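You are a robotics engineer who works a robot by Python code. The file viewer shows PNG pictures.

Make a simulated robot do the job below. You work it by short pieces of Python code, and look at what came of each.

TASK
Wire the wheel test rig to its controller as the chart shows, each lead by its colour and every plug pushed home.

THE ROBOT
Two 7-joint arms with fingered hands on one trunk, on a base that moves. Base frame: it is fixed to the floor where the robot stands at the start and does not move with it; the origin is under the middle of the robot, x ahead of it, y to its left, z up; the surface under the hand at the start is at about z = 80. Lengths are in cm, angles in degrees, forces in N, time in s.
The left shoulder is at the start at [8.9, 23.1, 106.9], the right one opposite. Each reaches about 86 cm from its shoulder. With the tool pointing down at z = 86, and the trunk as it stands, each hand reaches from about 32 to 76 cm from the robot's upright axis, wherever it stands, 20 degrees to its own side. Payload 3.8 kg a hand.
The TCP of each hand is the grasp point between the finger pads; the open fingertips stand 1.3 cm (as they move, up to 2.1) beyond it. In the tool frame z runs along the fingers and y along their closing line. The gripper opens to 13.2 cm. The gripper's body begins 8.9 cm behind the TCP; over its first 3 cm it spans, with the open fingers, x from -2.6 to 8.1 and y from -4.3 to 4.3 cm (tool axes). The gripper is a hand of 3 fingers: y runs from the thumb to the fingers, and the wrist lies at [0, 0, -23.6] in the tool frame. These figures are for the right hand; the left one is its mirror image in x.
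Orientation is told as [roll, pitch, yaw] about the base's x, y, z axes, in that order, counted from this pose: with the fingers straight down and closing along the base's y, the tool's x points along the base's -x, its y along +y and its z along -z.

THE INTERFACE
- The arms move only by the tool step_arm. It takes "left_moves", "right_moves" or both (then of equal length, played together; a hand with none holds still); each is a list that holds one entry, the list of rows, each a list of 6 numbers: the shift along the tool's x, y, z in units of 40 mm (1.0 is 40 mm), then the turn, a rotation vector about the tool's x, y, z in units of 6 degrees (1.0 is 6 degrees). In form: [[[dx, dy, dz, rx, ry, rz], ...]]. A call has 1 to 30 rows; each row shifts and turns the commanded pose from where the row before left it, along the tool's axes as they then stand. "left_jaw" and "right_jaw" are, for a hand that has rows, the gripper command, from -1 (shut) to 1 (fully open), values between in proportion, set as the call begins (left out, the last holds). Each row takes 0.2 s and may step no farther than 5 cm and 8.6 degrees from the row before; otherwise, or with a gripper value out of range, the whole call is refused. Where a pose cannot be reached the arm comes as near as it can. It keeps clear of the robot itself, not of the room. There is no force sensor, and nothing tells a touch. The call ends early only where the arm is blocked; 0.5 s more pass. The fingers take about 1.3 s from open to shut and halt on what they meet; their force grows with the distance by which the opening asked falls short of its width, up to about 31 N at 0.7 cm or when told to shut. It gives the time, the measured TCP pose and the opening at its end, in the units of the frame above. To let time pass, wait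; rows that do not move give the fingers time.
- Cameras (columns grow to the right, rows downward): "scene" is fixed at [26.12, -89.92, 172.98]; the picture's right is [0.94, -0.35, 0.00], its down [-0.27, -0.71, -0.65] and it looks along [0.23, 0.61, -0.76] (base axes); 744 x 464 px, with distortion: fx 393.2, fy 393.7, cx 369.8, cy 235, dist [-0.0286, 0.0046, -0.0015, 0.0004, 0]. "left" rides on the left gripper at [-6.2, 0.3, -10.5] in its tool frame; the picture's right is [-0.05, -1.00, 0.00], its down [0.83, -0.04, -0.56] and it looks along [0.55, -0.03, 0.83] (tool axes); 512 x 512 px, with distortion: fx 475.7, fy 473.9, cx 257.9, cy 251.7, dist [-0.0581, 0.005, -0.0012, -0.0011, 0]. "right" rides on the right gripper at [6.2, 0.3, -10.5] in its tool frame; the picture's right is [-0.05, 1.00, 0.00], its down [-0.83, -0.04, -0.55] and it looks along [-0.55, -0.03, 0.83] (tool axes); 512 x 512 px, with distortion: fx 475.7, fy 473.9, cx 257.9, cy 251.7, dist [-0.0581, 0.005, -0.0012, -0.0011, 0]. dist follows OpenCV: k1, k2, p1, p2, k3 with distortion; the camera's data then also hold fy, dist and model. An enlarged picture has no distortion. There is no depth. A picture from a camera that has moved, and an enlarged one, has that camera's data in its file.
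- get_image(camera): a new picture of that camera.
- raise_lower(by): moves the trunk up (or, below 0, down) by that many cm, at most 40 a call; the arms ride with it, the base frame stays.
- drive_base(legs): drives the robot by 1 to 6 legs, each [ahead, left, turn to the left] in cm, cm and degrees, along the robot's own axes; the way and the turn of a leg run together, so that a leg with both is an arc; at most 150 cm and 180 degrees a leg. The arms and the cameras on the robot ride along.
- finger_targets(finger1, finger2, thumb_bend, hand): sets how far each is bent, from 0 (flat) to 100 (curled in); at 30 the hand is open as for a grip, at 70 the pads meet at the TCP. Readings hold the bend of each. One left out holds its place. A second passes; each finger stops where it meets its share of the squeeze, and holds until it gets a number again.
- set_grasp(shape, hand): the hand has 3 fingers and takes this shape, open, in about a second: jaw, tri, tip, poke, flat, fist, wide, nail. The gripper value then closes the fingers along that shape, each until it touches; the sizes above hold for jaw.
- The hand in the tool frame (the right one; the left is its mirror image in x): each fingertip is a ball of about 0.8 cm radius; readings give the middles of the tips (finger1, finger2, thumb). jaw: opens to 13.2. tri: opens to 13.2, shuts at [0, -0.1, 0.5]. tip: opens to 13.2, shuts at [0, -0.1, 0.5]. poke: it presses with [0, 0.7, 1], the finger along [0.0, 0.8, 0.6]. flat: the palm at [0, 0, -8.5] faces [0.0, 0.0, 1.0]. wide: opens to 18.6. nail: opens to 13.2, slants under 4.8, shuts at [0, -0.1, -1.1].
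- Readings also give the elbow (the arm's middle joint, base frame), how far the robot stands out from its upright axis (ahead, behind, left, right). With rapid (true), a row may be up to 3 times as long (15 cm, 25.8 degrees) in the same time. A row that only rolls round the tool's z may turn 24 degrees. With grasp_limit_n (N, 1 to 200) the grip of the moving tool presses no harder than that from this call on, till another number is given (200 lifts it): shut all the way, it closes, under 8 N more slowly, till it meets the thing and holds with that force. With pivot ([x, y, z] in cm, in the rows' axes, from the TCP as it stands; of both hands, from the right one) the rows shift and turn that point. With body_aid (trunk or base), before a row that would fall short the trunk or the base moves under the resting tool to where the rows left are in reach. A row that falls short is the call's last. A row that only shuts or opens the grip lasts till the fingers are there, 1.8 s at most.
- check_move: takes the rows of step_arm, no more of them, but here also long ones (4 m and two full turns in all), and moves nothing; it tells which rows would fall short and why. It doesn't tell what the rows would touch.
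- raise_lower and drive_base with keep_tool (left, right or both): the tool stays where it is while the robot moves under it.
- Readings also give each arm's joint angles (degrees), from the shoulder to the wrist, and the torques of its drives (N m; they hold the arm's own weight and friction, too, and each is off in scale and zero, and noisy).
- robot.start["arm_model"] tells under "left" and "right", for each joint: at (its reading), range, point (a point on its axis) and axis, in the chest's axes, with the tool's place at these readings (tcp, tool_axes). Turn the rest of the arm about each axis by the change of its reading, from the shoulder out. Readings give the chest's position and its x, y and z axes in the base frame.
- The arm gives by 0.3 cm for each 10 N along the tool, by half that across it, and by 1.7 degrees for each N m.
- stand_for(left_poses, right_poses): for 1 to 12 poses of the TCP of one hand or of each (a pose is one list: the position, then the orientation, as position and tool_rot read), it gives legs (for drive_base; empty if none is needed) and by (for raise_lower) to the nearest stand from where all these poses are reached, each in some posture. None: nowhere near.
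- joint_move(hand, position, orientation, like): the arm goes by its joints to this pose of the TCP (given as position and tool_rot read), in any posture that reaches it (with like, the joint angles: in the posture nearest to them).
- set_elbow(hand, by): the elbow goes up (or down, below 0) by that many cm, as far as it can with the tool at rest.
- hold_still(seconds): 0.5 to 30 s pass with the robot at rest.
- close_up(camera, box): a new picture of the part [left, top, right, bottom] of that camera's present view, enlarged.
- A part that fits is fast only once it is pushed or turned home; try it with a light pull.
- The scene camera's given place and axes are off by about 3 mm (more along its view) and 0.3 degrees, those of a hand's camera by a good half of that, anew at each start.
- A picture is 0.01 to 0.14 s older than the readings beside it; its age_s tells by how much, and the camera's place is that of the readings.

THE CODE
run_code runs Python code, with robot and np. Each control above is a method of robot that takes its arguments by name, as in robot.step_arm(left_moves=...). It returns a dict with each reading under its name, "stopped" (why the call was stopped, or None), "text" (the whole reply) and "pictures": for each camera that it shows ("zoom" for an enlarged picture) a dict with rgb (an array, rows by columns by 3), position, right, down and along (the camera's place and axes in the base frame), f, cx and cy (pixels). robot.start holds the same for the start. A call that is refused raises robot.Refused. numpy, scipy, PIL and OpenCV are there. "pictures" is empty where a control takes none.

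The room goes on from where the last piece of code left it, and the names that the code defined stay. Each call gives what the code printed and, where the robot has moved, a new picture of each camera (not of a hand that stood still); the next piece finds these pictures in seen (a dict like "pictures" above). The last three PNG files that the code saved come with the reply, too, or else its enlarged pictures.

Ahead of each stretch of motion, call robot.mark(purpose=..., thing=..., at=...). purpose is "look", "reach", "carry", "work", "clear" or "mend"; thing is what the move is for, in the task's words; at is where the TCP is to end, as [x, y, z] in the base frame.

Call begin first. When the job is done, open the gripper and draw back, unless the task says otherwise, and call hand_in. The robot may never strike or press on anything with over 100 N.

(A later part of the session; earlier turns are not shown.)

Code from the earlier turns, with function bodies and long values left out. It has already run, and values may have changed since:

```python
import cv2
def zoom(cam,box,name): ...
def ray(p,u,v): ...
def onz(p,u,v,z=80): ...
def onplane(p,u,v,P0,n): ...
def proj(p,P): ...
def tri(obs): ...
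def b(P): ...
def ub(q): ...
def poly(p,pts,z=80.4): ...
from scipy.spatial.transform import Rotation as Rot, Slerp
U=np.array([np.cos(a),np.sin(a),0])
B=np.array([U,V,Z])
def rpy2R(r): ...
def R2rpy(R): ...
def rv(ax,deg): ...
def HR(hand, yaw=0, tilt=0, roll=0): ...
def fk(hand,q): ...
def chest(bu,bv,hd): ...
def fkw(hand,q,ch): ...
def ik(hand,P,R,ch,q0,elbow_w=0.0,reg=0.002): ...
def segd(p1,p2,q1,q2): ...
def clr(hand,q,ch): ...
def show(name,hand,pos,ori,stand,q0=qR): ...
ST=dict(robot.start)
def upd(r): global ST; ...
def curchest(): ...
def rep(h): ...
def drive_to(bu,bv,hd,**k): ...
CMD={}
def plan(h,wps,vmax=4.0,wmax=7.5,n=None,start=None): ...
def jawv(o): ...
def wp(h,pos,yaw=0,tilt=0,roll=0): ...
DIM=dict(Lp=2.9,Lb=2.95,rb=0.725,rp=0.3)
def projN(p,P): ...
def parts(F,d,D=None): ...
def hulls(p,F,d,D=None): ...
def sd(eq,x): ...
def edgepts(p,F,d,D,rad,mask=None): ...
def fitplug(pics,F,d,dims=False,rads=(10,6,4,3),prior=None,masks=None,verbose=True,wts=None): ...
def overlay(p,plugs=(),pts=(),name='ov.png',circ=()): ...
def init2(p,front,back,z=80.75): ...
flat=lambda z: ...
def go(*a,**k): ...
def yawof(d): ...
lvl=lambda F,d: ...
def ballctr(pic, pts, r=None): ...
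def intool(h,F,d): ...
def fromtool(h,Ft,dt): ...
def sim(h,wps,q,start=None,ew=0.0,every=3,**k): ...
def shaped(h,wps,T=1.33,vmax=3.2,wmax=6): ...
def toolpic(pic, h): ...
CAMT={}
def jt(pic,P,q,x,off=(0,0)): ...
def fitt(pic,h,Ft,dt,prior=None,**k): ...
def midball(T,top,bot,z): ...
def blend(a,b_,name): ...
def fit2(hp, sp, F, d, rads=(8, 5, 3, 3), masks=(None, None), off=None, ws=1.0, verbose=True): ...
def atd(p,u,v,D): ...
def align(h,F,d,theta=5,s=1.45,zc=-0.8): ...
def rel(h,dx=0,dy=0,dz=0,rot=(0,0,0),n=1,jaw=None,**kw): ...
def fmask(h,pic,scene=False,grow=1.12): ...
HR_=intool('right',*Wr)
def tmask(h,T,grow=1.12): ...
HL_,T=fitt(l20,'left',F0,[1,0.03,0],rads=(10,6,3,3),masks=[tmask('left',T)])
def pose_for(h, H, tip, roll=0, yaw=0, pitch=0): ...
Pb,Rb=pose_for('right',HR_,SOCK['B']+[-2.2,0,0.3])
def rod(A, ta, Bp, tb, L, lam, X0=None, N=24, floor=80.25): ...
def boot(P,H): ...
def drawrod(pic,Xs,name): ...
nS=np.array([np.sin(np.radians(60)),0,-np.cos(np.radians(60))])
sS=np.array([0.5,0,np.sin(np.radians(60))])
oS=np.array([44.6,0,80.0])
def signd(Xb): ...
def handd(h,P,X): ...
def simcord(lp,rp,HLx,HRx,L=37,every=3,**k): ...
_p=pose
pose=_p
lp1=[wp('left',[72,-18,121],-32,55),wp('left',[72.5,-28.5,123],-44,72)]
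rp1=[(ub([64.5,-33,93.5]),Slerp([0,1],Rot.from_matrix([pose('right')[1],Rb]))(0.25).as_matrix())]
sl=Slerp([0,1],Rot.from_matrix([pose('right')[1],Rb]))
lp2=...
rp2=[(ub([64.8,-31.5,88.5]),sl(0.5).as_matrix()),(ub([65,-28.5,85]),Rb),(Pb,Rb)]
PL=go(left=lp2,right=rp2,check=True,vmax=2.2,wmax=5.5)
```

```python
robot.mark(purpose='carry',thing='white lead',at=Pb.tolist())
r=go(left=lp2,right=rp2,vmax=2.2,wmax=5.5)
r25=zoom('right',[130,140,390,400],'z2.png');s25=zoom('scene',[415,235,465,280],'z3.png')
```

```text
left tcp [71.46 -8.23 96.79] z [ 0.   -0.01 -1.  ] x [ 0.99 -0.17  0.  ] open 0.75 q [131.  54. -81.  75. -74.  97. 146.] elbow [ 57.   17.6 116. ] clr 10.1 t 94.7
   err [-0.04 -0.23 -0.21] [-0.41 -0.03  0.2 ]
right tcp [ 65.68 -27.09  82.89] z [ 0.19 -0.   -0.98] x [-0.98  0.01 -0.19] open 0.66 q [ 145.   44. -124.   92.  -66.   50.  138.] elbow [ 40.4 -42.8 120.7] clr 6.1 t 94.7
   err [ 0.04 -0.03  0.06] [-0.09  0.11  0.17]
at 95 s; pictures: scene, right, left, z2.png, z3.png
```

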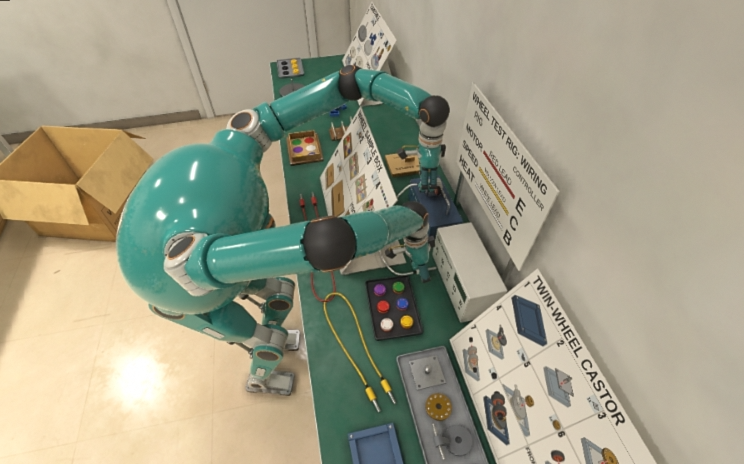

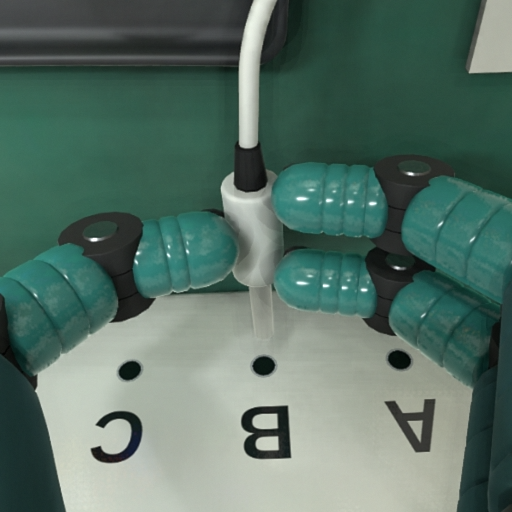

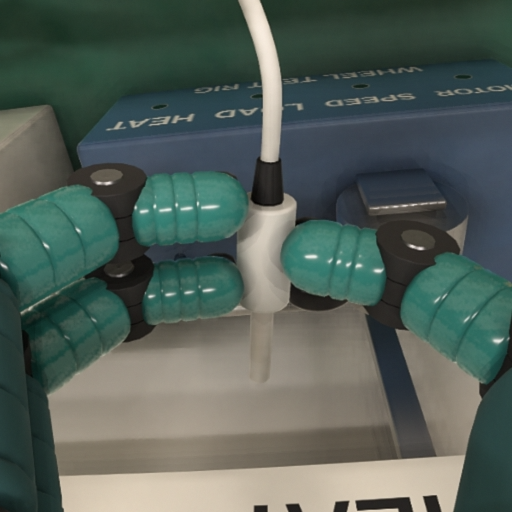

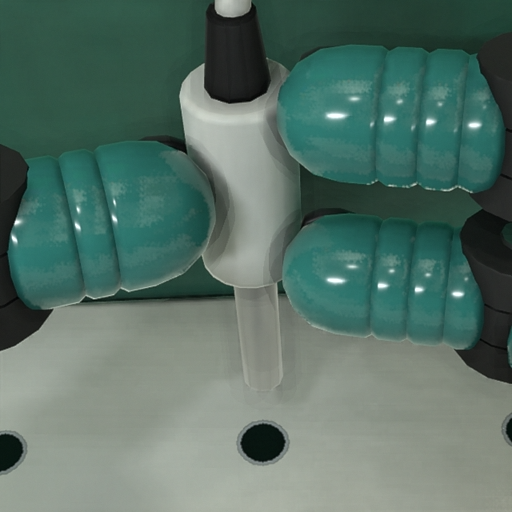

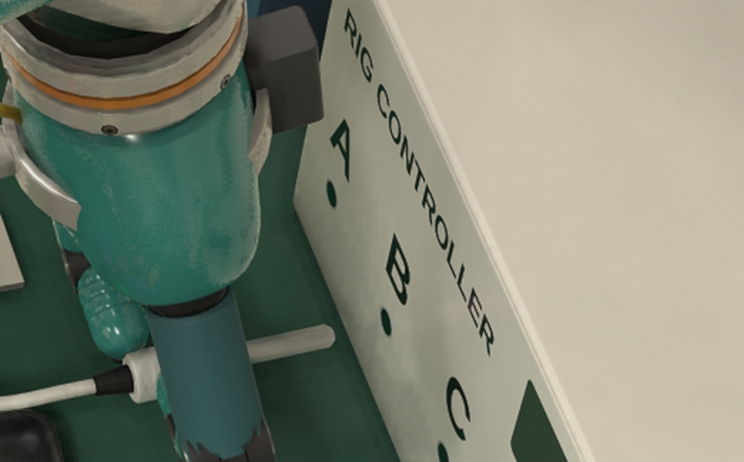

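```python
def holectr(pic,u,v,rad=30):
    im=pic['rgb'].astype(float).mean(2);yy,xx=np.mgrid[:im.shape[0],:im.shape[1]];rr=np.hypot(xx-u,yy-v)
    dark=np.percentile(im[rr<rad*0.2],50);out=np.median(im[(rr>rad*0.9)&(rr<rad*1.1)])
    m=((abs(im-dark)<abs(out-dark)*0.5)&(rr<rad)).astype(np.uint8);n,lab=cv2.connectedComponents(m);m=lab==lab[int(v),int(u)]
    return float(xx[m].mean()),float(yy[m].mean()),float(np.ptp(xx[m])+1),float(np.ptp(yy[m])+1)
hB=holectr(r25,263,442,32);sB=holectr(s25,386,322,20);print(hB,sB)
Rf=seen['right'];hs=[holectr(Rf,*q,17) for q in [(399,360),(264,365),(130,370)]];print(hs)
W0=fromtool('right',*HR_)
smask=lambda x:(x[:,0]>256)|(x[:,0]<150)
Wq=fitplug([r25],*W0,rads=(6,4,3),masks=[fmask('right',r25)])
tipq=Wq[0]+DIM['Lp']*Wq[1]
Wq,q=fit2(r25,s25,*Wq,off=np.array([333,335])-proj(s25,tipq),masks=(fmask('right',r25),smask),rads=(6,4,3,3))
X,e=tri([(r25,*hB[:2]),(q,*sB[:2])]);tipq=Wq[0]+DIM['Lp']*Wq[1]
print('socket',b(X),e,'tip',b(tipq),'diff',b(X-tipq),intool('right',*Wq))
print([b(onplane(Rf,*h_[:2],X,U)) for h_ in hs],'hole w',hB[2]/r25['f']*((X-r25['position'])@r25['along']))
overlay(r25,[Wq],name='z1.png',circ=[(X,0.4)]);overlay(q,[Wq],name='z2.png',circ=[(X,0.4)])
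```

```text
(262.4142101284958, 442.30385487528343, 46.0, 39.0) (385.5578947368421, 321.7736842105263, 10.0, 27.0)
[(398.95428571428573, 359.4142857142857, 23.0, 20.0), (263.3025936599424, 365.3659942363112, 23.0, 20.0), (129.42814371257484, 370.20359281437123, 22.0, 20.0)]
F [ 66.65 -27.17  83.59] d [0.998, 0.003, -0.065] yaw 0.2 pitch -3.7 med 0.58 n 46 
F [ 66.72 -27.18  83.53] d [0.998, 0.005, -0.056] yaw 0.3 pitch -3.2 med 0.41 n 102 scene off (mrad) [7.15 0.65]
socket [ 71.08 -27.26  83.64] [0.02, 0.02] tip [ 69.63 -27.16  83.36] diff [ 1.45 -0.1   0.28] (array([-1.14, -0.07, -0.43]), array([-0.97,  0.02,  0.24]))
[array([ 71.08, -22.88,  83.65]), array([ 71.08, -27.28,  83.61]), array([ 71.08, -31.72,  83.58])] hole w 0.7677531365333479
at 95 s; pictures: z1.png, z2.png
```

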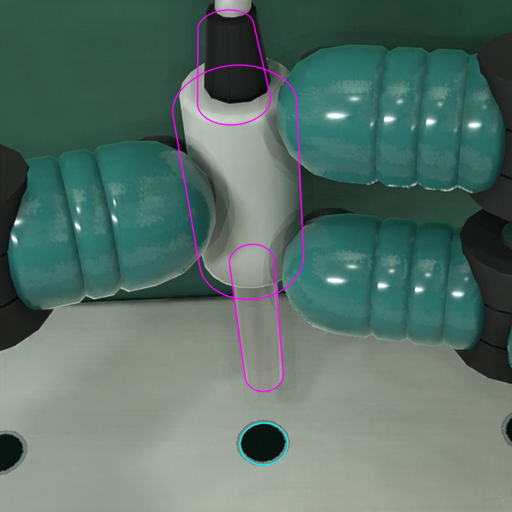

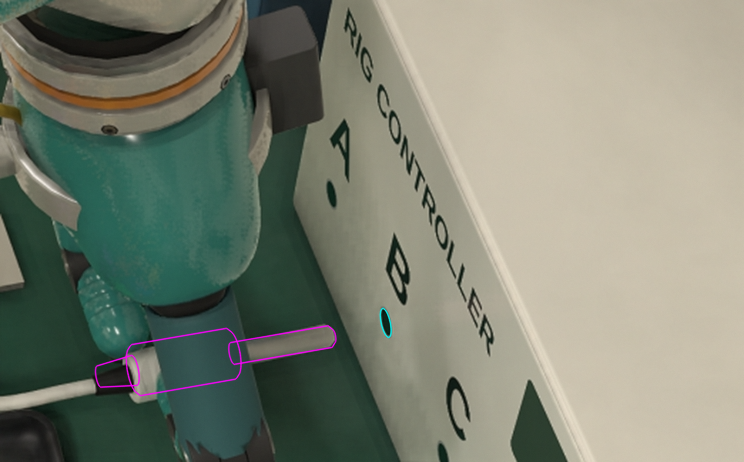

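```python
def anchor(sp,X,uv):
    q=dict(sp);o=np.array(uv[:2])-proj(sp,X);q['cx']=sp['cx']+o[0];q['cy']=sp['cy']+o[1];print('scene off mrad',o/sp['f']*1000);return q
for uf in (71.4,71.6,71.85):
    P=[b(onplane(Rf,*h_[:2],U*uf,U)) for h_ in hs];X=onplane(r25,*hB[:2],U*uf,U);print(uf,'spacing %.3f'%((P[0][1]-P[2][1])/2),b(X))
    q=anchor(s25,X,sB)
    Tt,e1=tri([(r25,262,379),(q,334,335)]);Be,e2=tri([(r25,232.5,14),(q,97,386)])
    d=(Tt-Be)/np.linalg.norm(Tt-Be);print('   tip-sock',b(X-Tt),e1,e2,'len %.2f'%np.linalg.norm(Tt-Be),'yaw %.1f pitch %.1f'%(yawof(d),np.degrees(np.arcsin(d[2]))),intool('right',Tt-2.92*d,d))
X=onplane(r25,*hB[:2],U*71.4,U);q=anchor(s25,X,sB)
Tt,e1=tri([(r25,262,379),(q,334,335)]);Be,e2=tri([(r25,232.5,14),(q,97,386)]);d=(Tt-Be)/np.linalg.norm(Tt-Be)
Wq=(Tt-2.92*d,d)
overlay(r25,[Wq],name='z1.png',circ=[(X,0.4)]);overlay(q,[Wq],name='z2.png',circ=[(X,0.4)])
```

```text
71.4 spacing 4.522 [ 71.4  -27.29  83.43]
scene off mrad [ 4.68 -0.29]
   tip-sock [ 1.43 -0.09  0.28] [0.01, 0.01] [0.02, 0.02] len 6.76 yaw -0.4 pitch 1.6 (array([-1.38, -0.07,  0.09]), array([-0.99,  0.01,  0.16]))
71.6 spacing 4.587 [ 71.6 -27.3  83.3]
scene off mrad [ 3.09 -0.67]
   tip-sock [ 1.43 -0.09  0.29] [0.01, 0.01] [0.02, 0.02] len 6.79 yaw -0.5 pitch 2.0 (array([-1.54, -0.07,  0.28]), array([-0.99,  0.01,  0.16]))
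71.85 spacing 4.669 [ 71.85 -27.31  83.15]
scene off mrad [ 1.11 -1.14]
   tip-sock [ 1.43 -0.1   0.31] [0.02, 0.02] [0.08, 0.08] len 6.84 yaw -0.6 pitch 2.6 (array([-1.75, -0.07,  0.53]), array([-0.99,  0.  ,  0.15]))
scene off mrad [ 4.68 -0.29]
at 95 s; pictures: z1.png, z2.png
```

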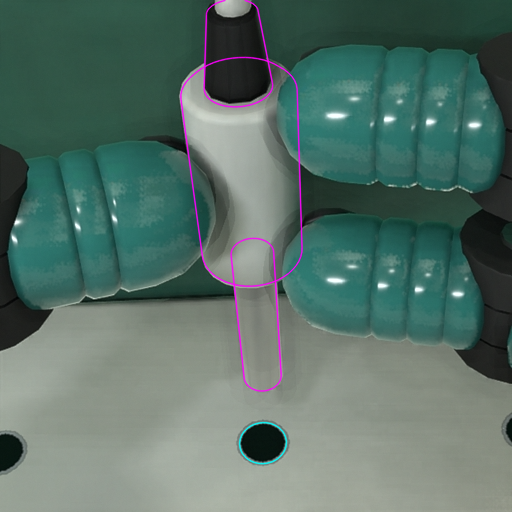

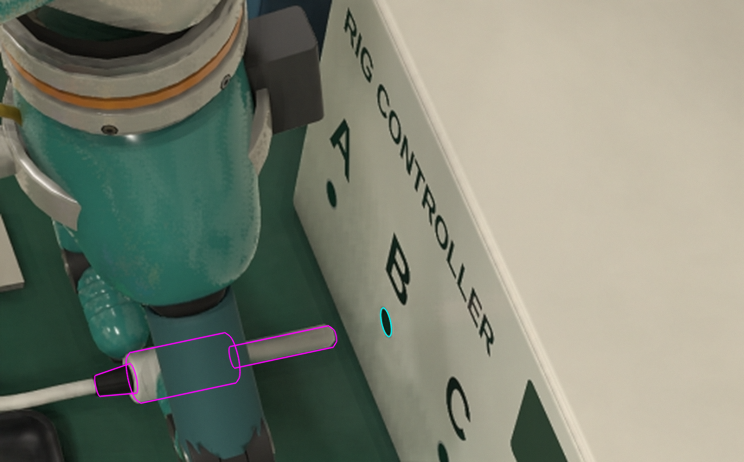

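```python
def relw(h,dW,rotW=(0,0,0),about=None,n=2,jaw=None,segs=None,**kw):
    p,R=pose(h);Rw=Rot.from_rotvec(np.radians(B.T@np.array(rotW,float))).as_matrix();c=p if about is None else about
    wps=[(c+Rw@(p-c)+ub(d_),Rw@R) for d_ in (segs or [])+[dW]]
    rows,_=plan(h,wps,n=n,start=(p,R),vmax=1.0,wmax=3)
    a={h+'_moves':[rows]}
    if jaw is not None: a[h+'_jaw']=jaw
    r=upd(robot.step_arm(**a,**kw));rep(h);print('   moved',b(pose(h)[0]-p),ST[h+'_fingertips'],ST[h+'_joint torques']);return r
robot.mark(purpose='work',thing='white plug into controller socket B',at=ub([69.3,-27.2,83.1]).tolist())
r=relw('right',[1.03,-0.09,0.28],rotW=(0,1.4,0.3),about=Tt,n=3)
r26=zoom('right',[200,260,330,390],'z2.png');s26=zoom('scene',[435,252,465,276],'z3.png')
```

```text
right tcp [ 66.76 -27.15  83.35] z [ 0.17  0.   -0.99] x [-0.99  0.01 -0.17] open 0.58 q [ 144.   44. -122.   87.  -63.   53.  134.] elbow [ 40.5 -42.  119.9] clr 6.7 t 95.7
   moved [ 1.08 -0.06  0.46] [[1.18, 1.07, -0.93], [-1.24, 1.11, -0.99], [0.02, -1.46, -1.13]] [17.67, 4.02, 5.42, -2.73, -0.09, 0.03, -0.06]
at 96 s; pictures: scene, right, z2.png, z3.png
```

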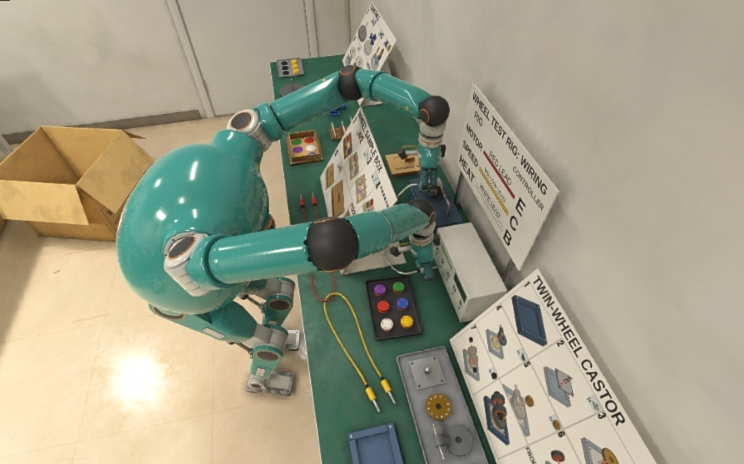

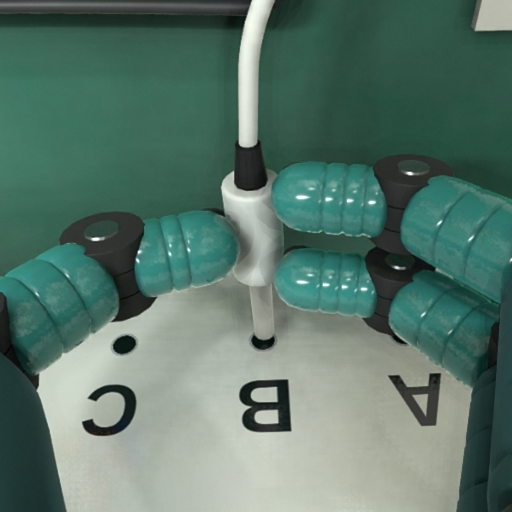

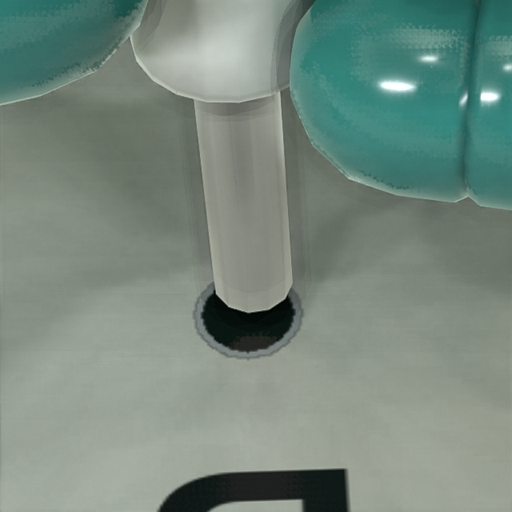

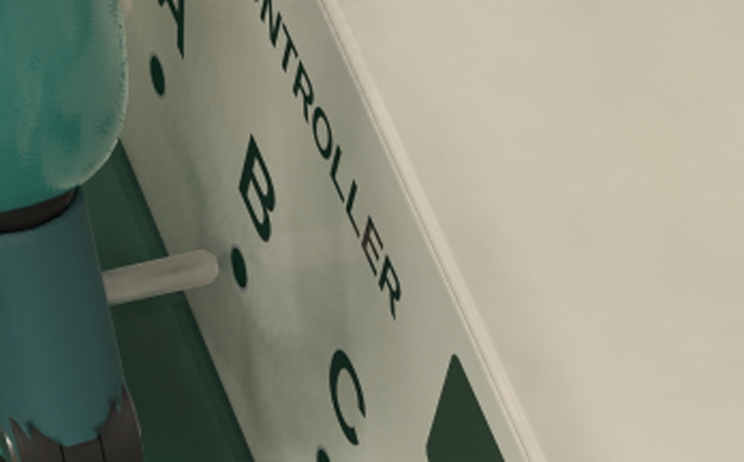

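```python
def offs(hp,sp,htip,hhole,stip,shole,uf):
    X=onplane(hp,*hhole,U*uf,U);q=anchor(sp,X,shole);Tt,e=tri([(hp,*htip),(q,*stip)]);print('hole',b(X),'hole-tip',b(X-Tt),e);return X,Tt,q
X,Tt,q=offs(r26,s26,(251.5,288),(248.5,317),(216,266),(238.5,268),71.4)
d=ub([1,0,0]);overlay(r26,[(Tt-2.92*d,d)],name='z1.png',circ=[(X,0.4)]);overlay(q,[(Tt-2.92*d,d)],name='z2.png',circ=[(X,0.4)])
```

```text
scene off mrad [4.55 0.05]
hole [ 71.4  -27.31  83.49] hole-tip [ 0.43 -0.07 -0.06] [0.03, 0.03]
at 96 s; pictures: z1.png, z2.png
```

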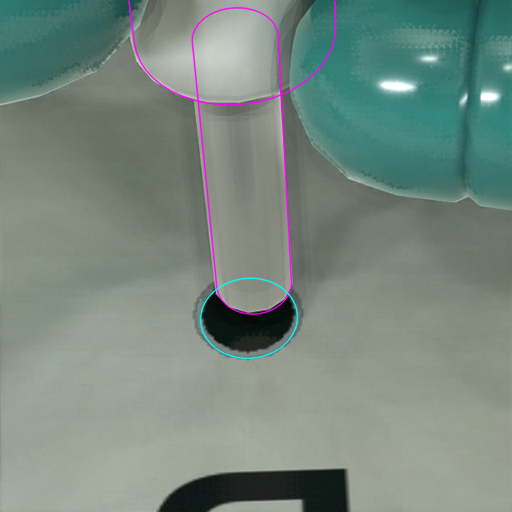

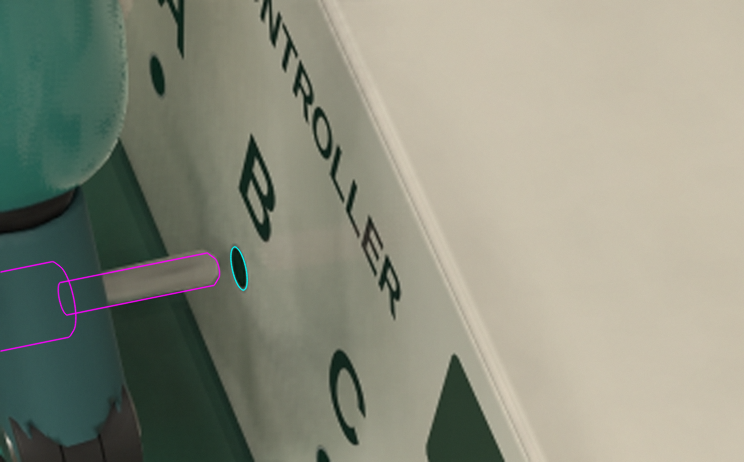

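```python
r=relw('right',[1.6,-0.05,-0.07],segs=[[0.2,-0.05,-0.07]],n=5)
r27=zoom('right',[130,140,390,400],'z2.png');s27=zoom('scene',[425,245,465,280],'z3.png')
```

```text
right tcp [ 68.16 -27.07  83.19] z [ 0.17  0.   -0.99] x [-0.99  0.01 -0.17] open 0.55 q [ 142.   42. -121.   82.  -62.   54.  131.] elbow [ 41.2 -41.5 118.9] clr 7.6 t 96.9
   moved [ 1.4   0.07 -0.16] [[1.18, 1.07, -0.93], [-1.24, 1.11, -0.99], [0.02, -1.46, -1.13]] [19.28, 3.96, 5.7, -3.13, -0.39, -0.36, 0.0]
at 97 s; pictures: scene, right, z2.png, z3.png
```

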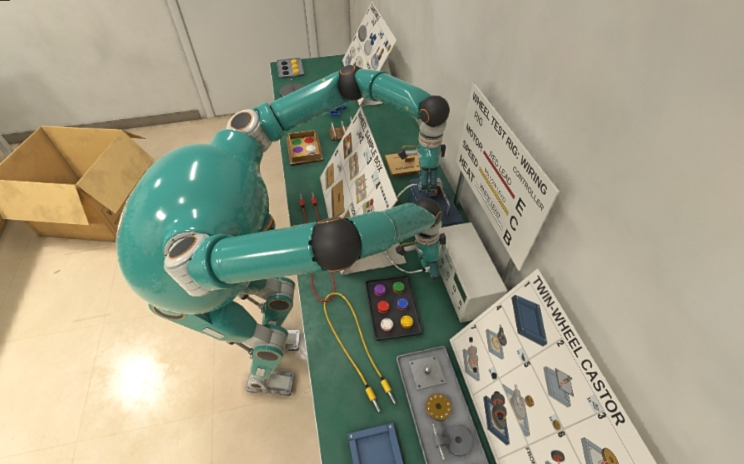

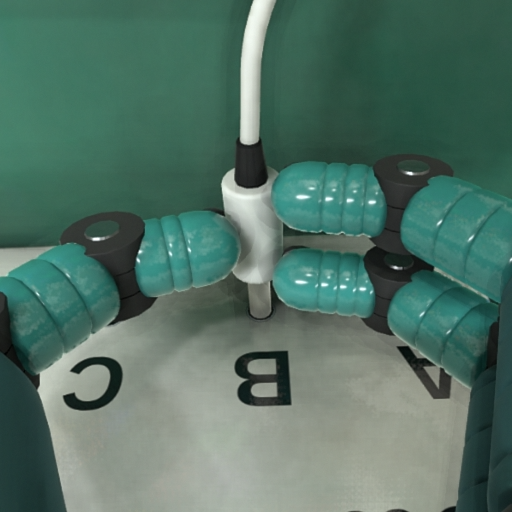

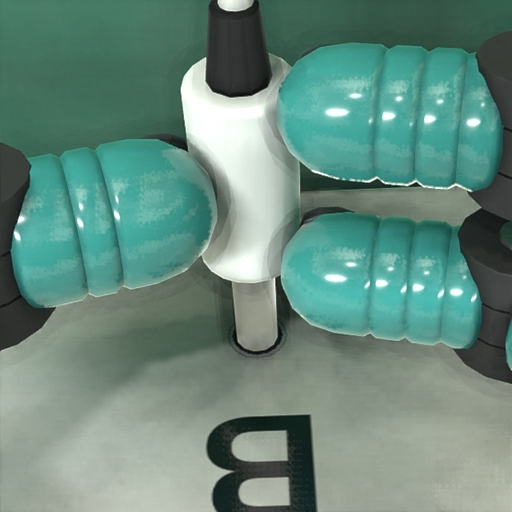

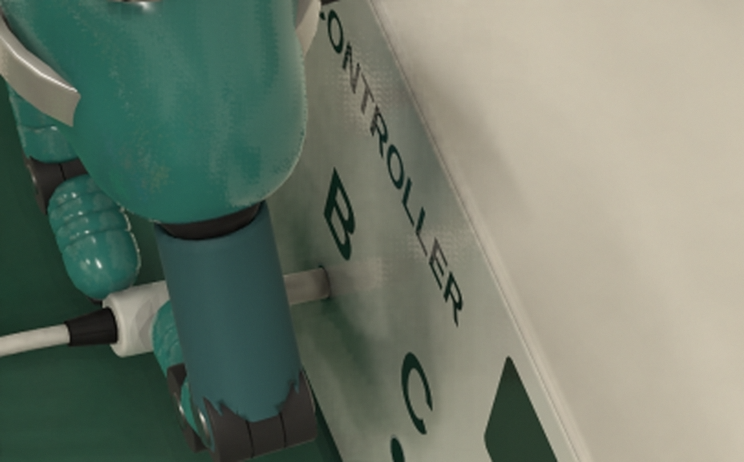

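```python
r=relw('right',[1.25,-0.03,0.0],n=4)
r28=zoom('right',[130,140,390,400],'z2.png');s28=zoom('scene',[425,245,465,280],'z3.png')
```

```text
right tcp [ 69.41 -27.29  83.36] z [ 0.17  0.   -0.99] x [-0.99  0.01 -0.17] open 0.52 q [ 141.   41. -121.   79.  -61.   56.  129.] elbow [ 41.7 -41.3 118.5] clr 8.3 t 98.4
   moved [ 1.25 -0.22  0.17] [[1.22, 1.19, -1.05], [-1.21, 0.67, -1.22], [0.05, -1.33, -1.16]] [18.19, 3.8, 5.38, -3.79, -0.41, -0.3, -0.09]
at 98 s; pictures: scene, right, z2.png, z3.png
```

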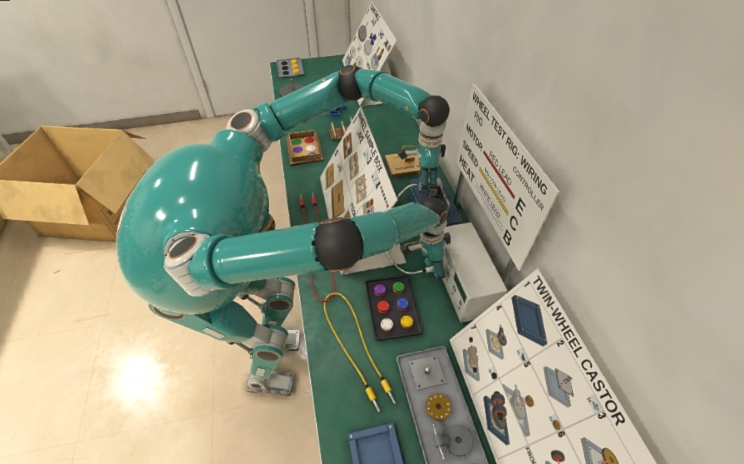

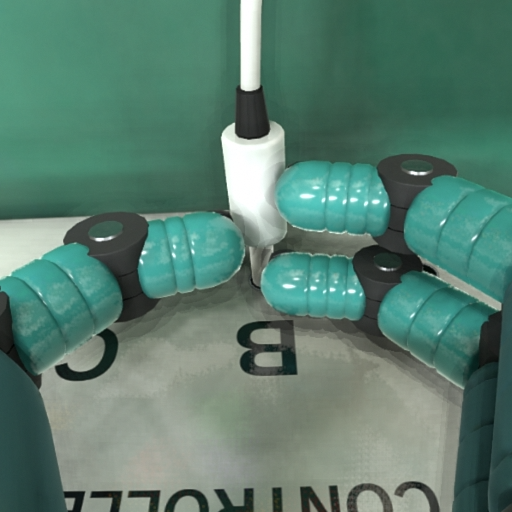

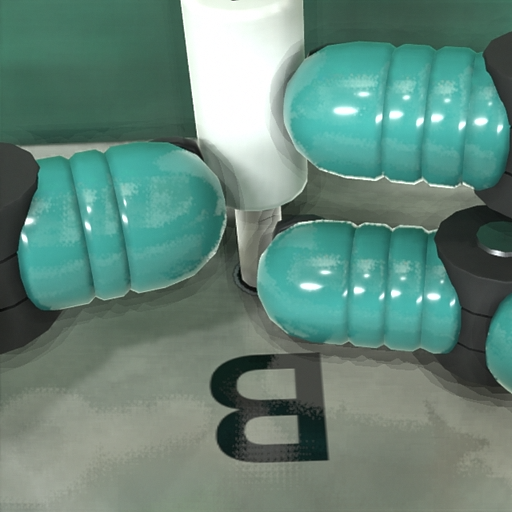

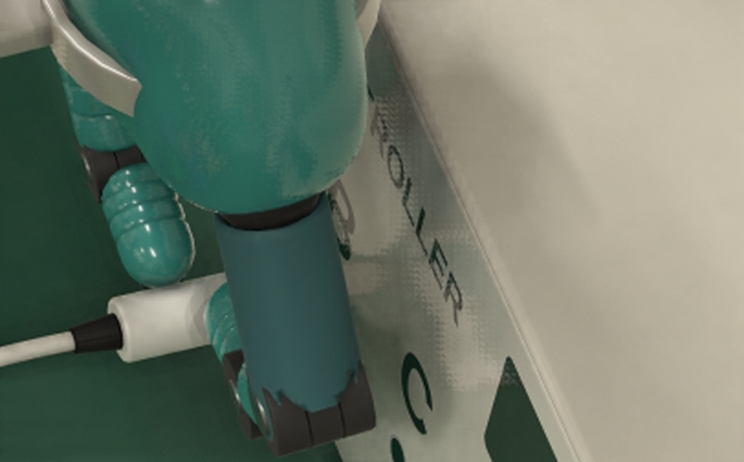

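```python
SRAY={'B':(s26,238.5,268)}
def spx(name,sp):
    o,d=ray(*SRAY[name]);return proj(sp,o+120*d)
Rf=seen['right'];r28b=zoom('right',[140,70,370,300],'z0.png')
X=onplane(r28,258,276,U*71.4,U);q=anchor(s28,X,spx('B',s28))
Be,e=tri([(Rf,250.5,91),(q,74,341)]);d=(X-Be);L_=np.linalg.norm(d);d/=L_
print(b(X),e,'out %.2f'%(L_-3.84),'yaw %.1f pitch %.1f'%(yawof(d),np.degrees(np.arcsin(d[2]))));Wq=(Be+3.84*d,d);print(intool('right',*Wq))
overlay(r28b,[Wq],name='z1.png',circ=[(X,0.4)]);overlay(q,[Wq],name='z2.png',circ=[(X,0.4)])
```

```text
scene off mrad [ 4.23 -1.23]
[ 71.4  -27.43  83.42] [0.01, 0.01] out 1.69 yaw -0.6 pitch 4.1
(array([-0.3 , -0.12,  0.11]), array([-1. , -0. ,  0.1]))
at 98 s; pictures: z0.png, z1.png, z2.png
```

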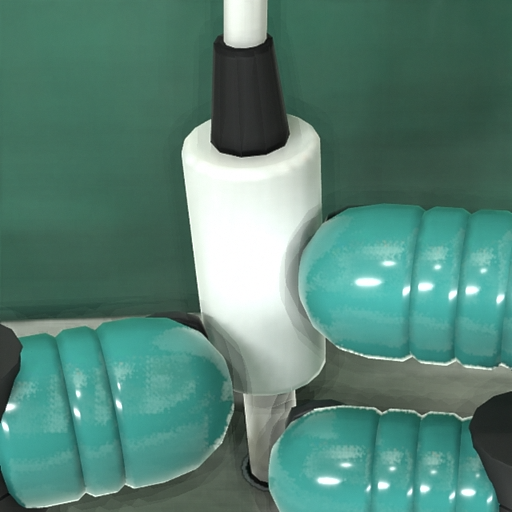

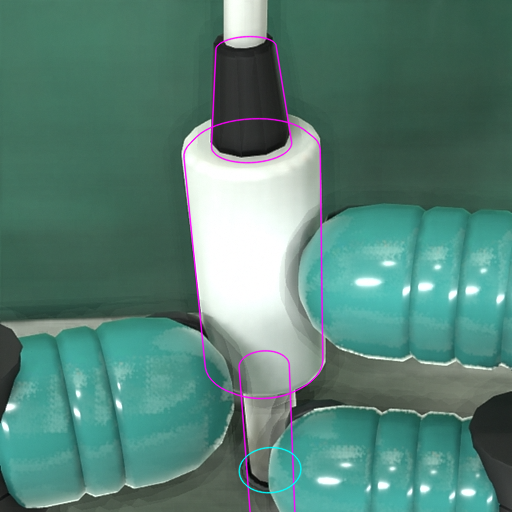

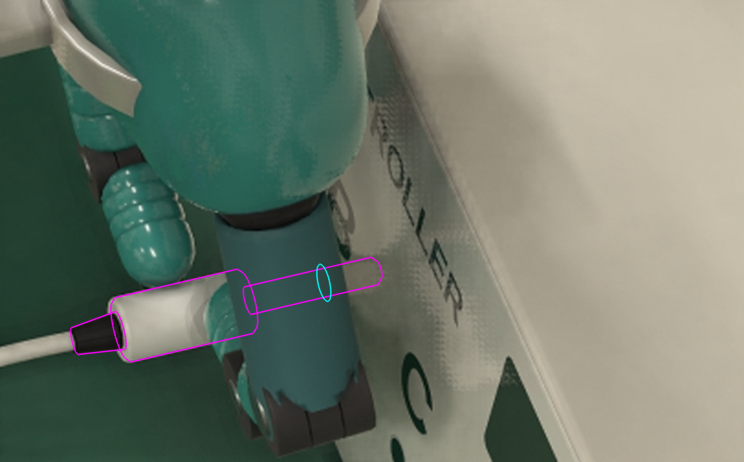

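```python
Pb_,e=tri([(r28b,377,283),(q,159,252)]);p,R=pose('right');print(R.T@(Pb_-p),e,ST['right_fingertips'],'ball rel hole',b(Pb_-X))
print('radius',79/r28b['f']*((Pb_-r28b['position'])@r28b['along']))
```

```text
[ 1.2   1.13 -0.76] [0.02, 0.02] [[1.22, 1.19, -1.05], [-1.21, 0.67, -1.22], [0.05, -1.33, -1.16]] ball rel hole [-3.3   1.27  0.49]
radius 0.8228670889291849
at 98 s; pictures: none, as the robot has not moved
```

```python
CORR={'right':np.array([0.02,0.05,-0.3]),'left':np.array([-0.12,0.03,0.0])}
COFF={'left':np.zeros(3),'right':np.zeros(3)}
def fix(pic,h):
    q=dict(pic)
    if h in CORR: q['position']=np.array(pic['position'])+pose(h)[1]@CORR[h]
    return q
_zoom=zoom
def zoom(cam,box,name): return fix(_zoom(cam,box,name),cam)
for h in CORR: CAMT[h]=(CAMT[h][0]+CORR[h],CAMT[h][1])
r=rel('right',jaw=jawv(2.2))
p,R=pose('right')
r=relw('right',[-1.88,-0.06,-0.9],rotW=(0,3.8,0),about=p+R@np.array([0,0,-1.1]),n=4)
r29=zoom('right',[130,140,390,400],'z2.png');s29=zoom('scene',[425,245,465,280],'z3.png')
```

```text
right tcp [ 69.53 -27.27  83.36] z [ 0.17  0.   -0.99] x [-0.99  0.01 -0.17] open 2.14 q [ 141.   41. -120.   78.  -61.   56.  129.] elbow [ 42.1 -41.1 118.1] clr 8.3 t 99.9
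right tcp [ 67.48 -27.45  82.44] z [ 0.1  0.  -1. ] x [-1.    0.01 -0.1 ] open 2.17 q [ 140.   41. -120.   79.  -59.   58.  128.] elbow [ 42.  -41.5 117.9] clr 8.3 t 101.1
   moved [-2.05 -0.18 -0.92] [[1.2, 1.96, -1.08], [-1.24, 1.81, -1.08], [-0.01, -2.02, -1.04]] [19.18, 3.63, 5.36, -2.22, -0.1, 0.03, 0.02]
at 101 s; pictures: scene, right, z2.png, z3.png
```

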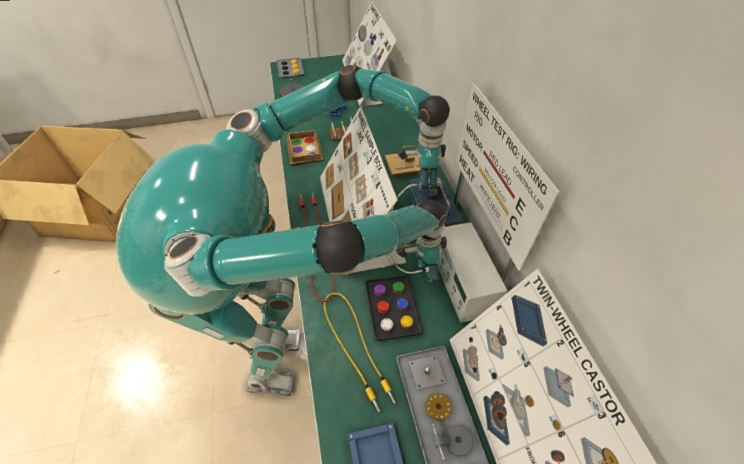

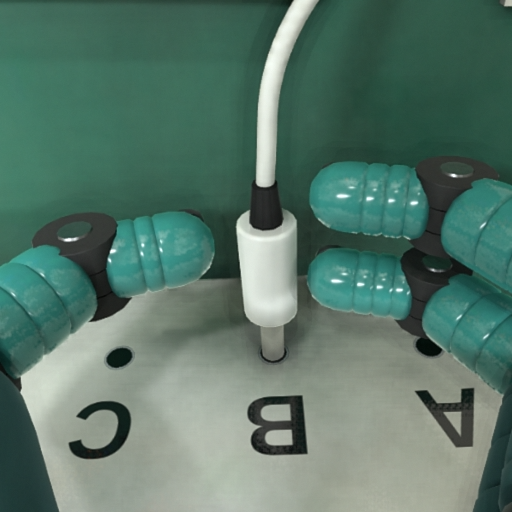

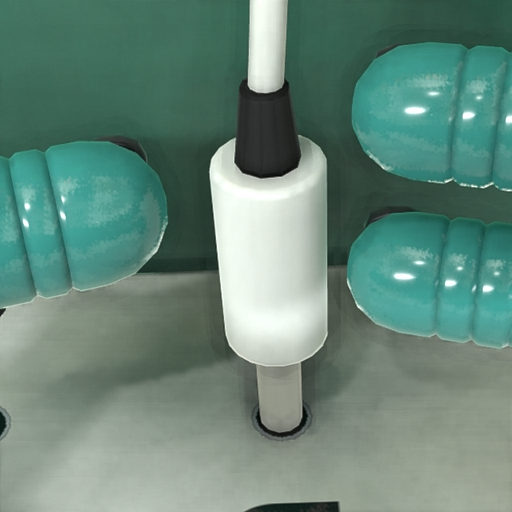

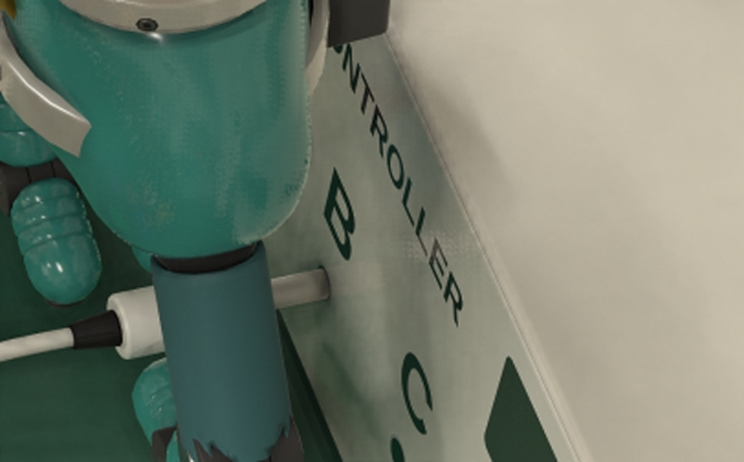

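```python
def insock(h,name,hp,sp,hhole,hboot,sboot,uf,show=True):
    X=onplane(hp,*hhole,U*uf,U);q=anchor(sp,X,spx(name,sp))
    Be,e=tri([(hp,*hboot),(q,*sboot)]);d=(X-Be);L_=np.linalg.norm(d);d/=L_
    Wq=(Be+3.84*d,d);print('hole',b(X),e,'out %.2f'%(L_-3.84),'yaw %.1f pitch %.1f'%(yawof(d),np.degrees(np.arcsin(d[2]))),'tool',intool(h,*Wq),'hole-tcp',b(X-pose(h)[0]))
    if show: overlay(hp,[Wq],name='z1.png',circ=[(X,0.4)]);overlay(q,[Wq],name='z2.png',circ=[(X,0.4)])
    return X,Wq,q
X,Wq,q=insock('right','B',r29,s29,(281.5,415),(265.5,88),(73,338),71.35)
p,R=pose('right');Pb_,e=tri([(r29,425,112),(q,60,265)]);print(R.T@(Pb_-p),e)
```

```text
scene off mrad [4.87 0.97]
hole [ 71.35 -27.28  83.64] [0.03, 0.03] out 1.72 yaw -0.3 pitch 2.2 tool (array([-2.25,  0.2 , -0.91]), array([-1.  ,  0.  ,  0.06])) hole-tcp [3.87 0.17 1.2 ]
[ 1.29  1.96 -1.34] [0.05, 0.05]
at 101 s; pictures: z1.png, z2.png
```

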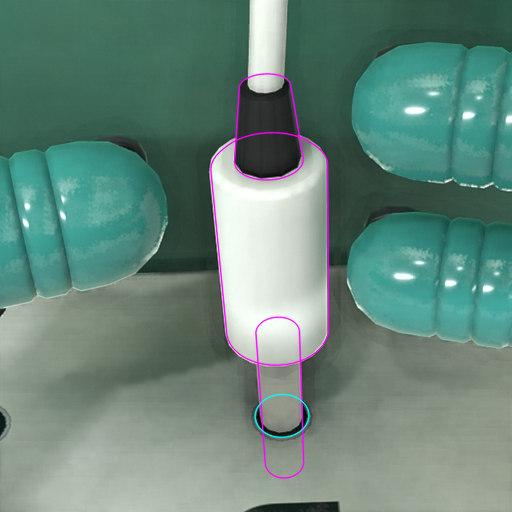

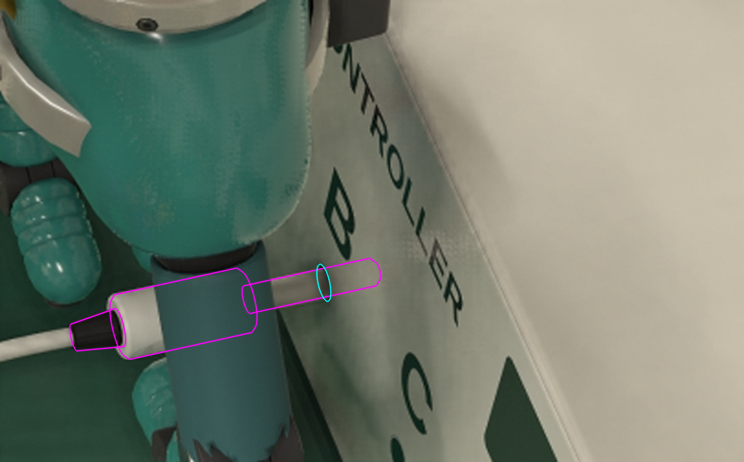

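```python
r=relw('right',[0.0,0.22,-0.03],n=1)
r=rel('right',jaw=-1,grasp_limit_n=20);print(ST['right_fingertips'],ST['right_joint torques'])
r30a=zoom('right',[130,140,390,400],'z1.png')
r=relw('right',[1.0,0,0.12],segs=[[0.15,0,0.12]],n=4)
r30=zoom('right',[130,140,390,400],'z2.png');s30=zoom('scene',[425,245,465,280],'z3.png')
```

```text
right tcp [ 67.7  -27.22  82.37] z [ 0.1  0.  -1. ] x [-1.    0.01 -0.1 ] open 2.17 q [ 140.   41. -120.   79.  -59.   58.  129.] elbow [ 42.2 -41.6 117.8] clr 8.0 t 101.7
   moved [ 0.22  0.23 -0.07] [[1.2, 1.96, -1.08], [-1.24, 1.81, -1.08], [-0.01, -2.02, -1.04]] [18.39, 3.77, 5.49, -2.7, -0.05, 0.12, 0.0]
right tcp [ 67.69 -27.23  82.37] z [ 0.1  0.  -1. ] x [-1.    0.01 -0.1 ] open 0.93 q [ 140.   41. -120.   79.  -59.   58.  129.] elbow [ 42.2 -41.6 117.8] clr 8.0 t 102.8
[[1.17, 0.82, -0.96], [-1.17, 1.34, -1.08], [0.04, -1.8, -1.19]] [18.94, 3.78, 5.19, -2.78, -0.13, 0.18, -0.01]
right tcp [ 68.27 -27.01  82.31] z [ 0.1  0.  -1. ] x [-1.    0.01 -0.1 ] open 0.67 q [ 139.   40. -120.   77.  -59.   59.  127.] elbow [ 42.4 -40.6 117.7] clr 8.3 t 104.0
   moved [ 0.58  0.22 -0.06] [[1.2, 0.74, -1.13], [-1.17, 1.19, -1.15], [-0.01, -1.43, -1.28]] [20.14, 4.4, 6.11, -4.63, -0.66, -0.88, -0.05]
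at 104 s; pictures: scene, right, z1.png, z2.png, z3.png
```

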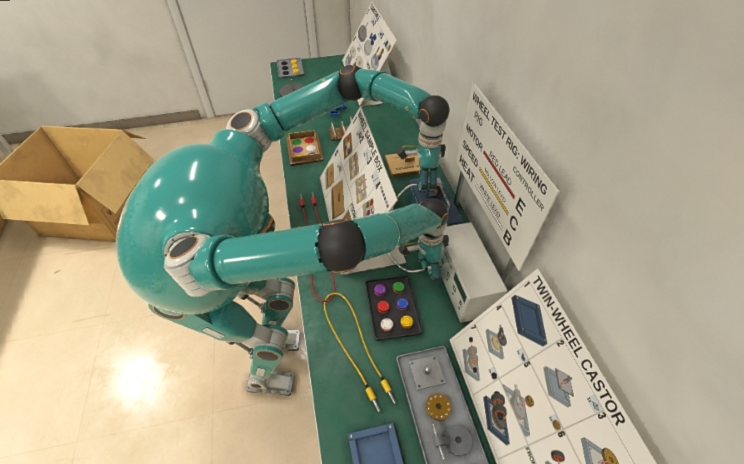

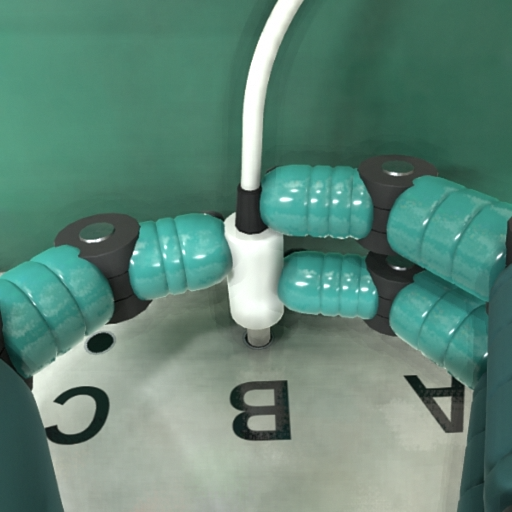

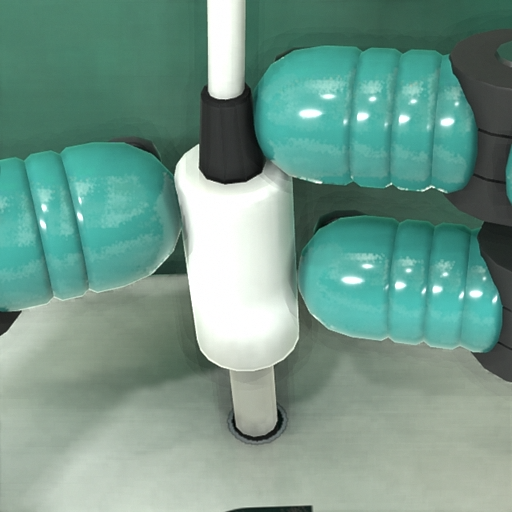

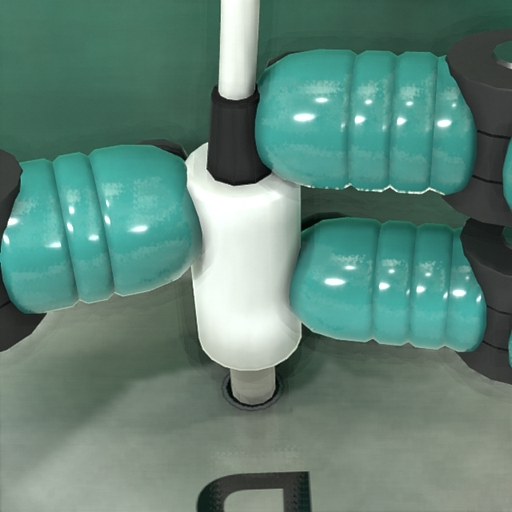

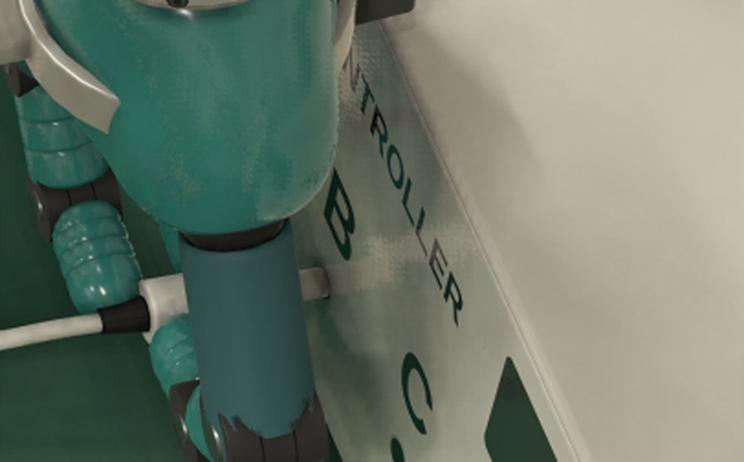

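```python
X,Wq,q=insock('right','B',r30,s30,(253,387),(235,93),(101,321),71.35,show=False)
def force(h,tau0):
    q=np.array(ST[h+'_joint angles']);ch=curchest();p0=fkw(h,q,ch)[0]
    J=np.array([(fkw(h,q+np.eye(7)[i]*0.1,ch)[0]-p0)/np.radians(0.1)/100 for i in range(7)])
    w=np.array([.25,.3,.3,.3,1,1,1]);dt=np.array(ST[h+'_joint torques'])-tau0
    return b(np.linalg.lstsq(J*w[:,None],dt*w,rcond=None)[0]).round(1)
tau0=np.array([18.6,3.75,5.35,-2.7,-0.09,0.1,0]);print(force('right',tau0))
r=relw('right',[1.2,-0.03,0.03],n=4);print(force('right',tau0))
r31=zoom('right',[180,220,330,370],'z2.png');s31=zoom('scene',[425,245,465,280],'z3.png')
```

```text
scene off mrad [4.94 1.38]
hole [ 71.35 -27.24  83.67] [0.01, 0.01] out 1.13 yaw -1.1 pitch -0.8 tool (array([-2.07, -0.19, -1.18]), array([-0.99, -0.01,  0.11])) hole-tcp [ 3.08 -0.23  1.36]
[5.  0.2 1. ]
right tcp [ 69.22 -27.32  82.4 ] z [ 0.1  0.  -1. ] x [-1.    0.01 -0.1 ] open 0.63 q [ 138.   38. -119.   73.  -58.   60.  125.] elbow [ 42.8 -40.3 117.2] clr 8.8 t 105.2
   moved [ 0.95 -0.32  0.09] [[1.2, 0.74, -1.13], [-1.17, 1.19, -1.15], [-0.01, -1.43, -1.28]] [21.05, 5.23, 5.99, -5.87, -1.12, -1.26, -0.06]
[ 7.5 -0.9  1.9]
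at 105 s; pictures: scene, right, z2.png, z3.png
```

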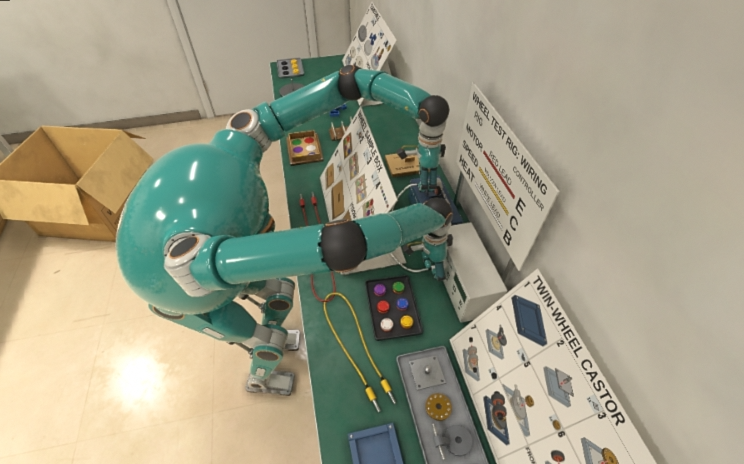

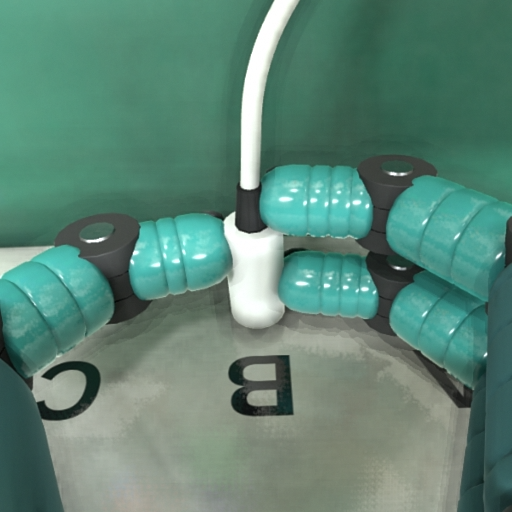

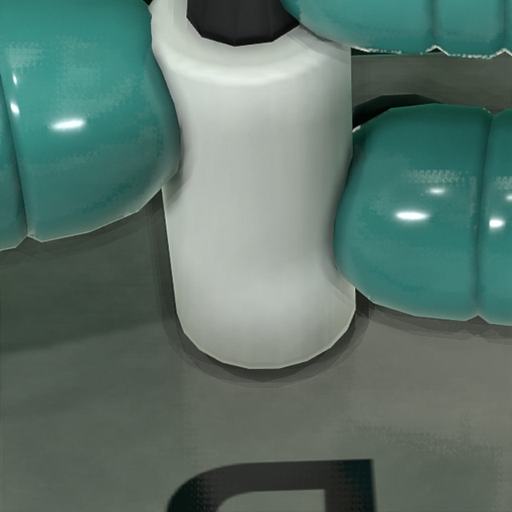

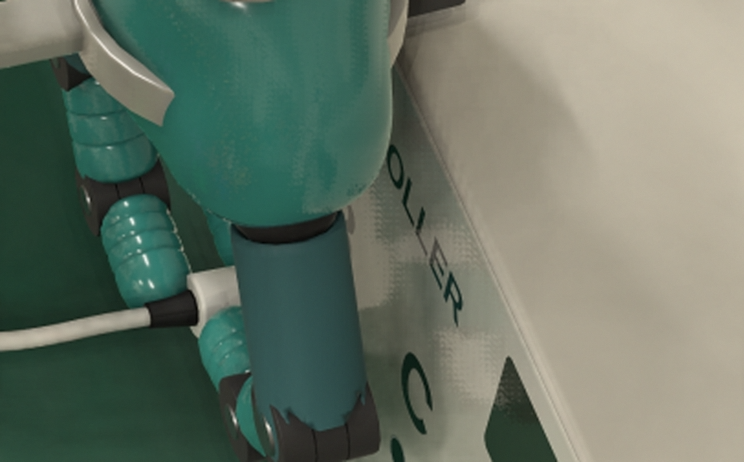

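```python
def outlen(name,sp,sboot,Xb):
    X=ub(Xb);q=dict(sp);o_=spx(name,sp)-proj(sp,X);q['cx']+=o_[0];q['cy']+=o_[1]
    o,d=ray(q,*sboot);A=np.c_[d,U];t=np.linalg.lstsq(A,X-o,rcond=None)[0];res=A@t-(X-o)
    print(name,'out %.2f'%(t[1]-3.84),'side res %.2f'%np.linalg.norm(res));return t[1]-3.84
XB=[71.35,-27.26,83.65]
outlen('B',s30,(101,321),XB);outlen('B',s31,(148,315),XB)
r=relw('right',[0.6,0,0.0],n=3);print(force('right',tau0))
r32=zoom('right',[180,220,330,370],'z2.png');s32=zoom('scene',[425,245,465,280],'z3.png')
```

```text
B out 1.11 side res 0.13
B out 0.08 side res 0.06
right tcp [ 69.6  -27.17  82.34] z [ 0.09  0.   -1.  ] x [-1.    0.01 -0.09] open 0.64 q [ 138.   38. -119.   71.  -58.   61.  124.] elbow [ 42.7 -40.  116.7] clr 8.9 t 106.1
   moved [ 0.38  0.16 -0.06] [[1.2, 0.74, -1.13], [-1.17, 1.19, -1.15], [-0.01, -1.43, -1.28]] [22.84, 6.25, 6.45, -9.34, -2.39, -3.37, -0.06]
[18.5 -1.2  0.8]
at 106 s; pictures: scene, z2.png, z3.png
```

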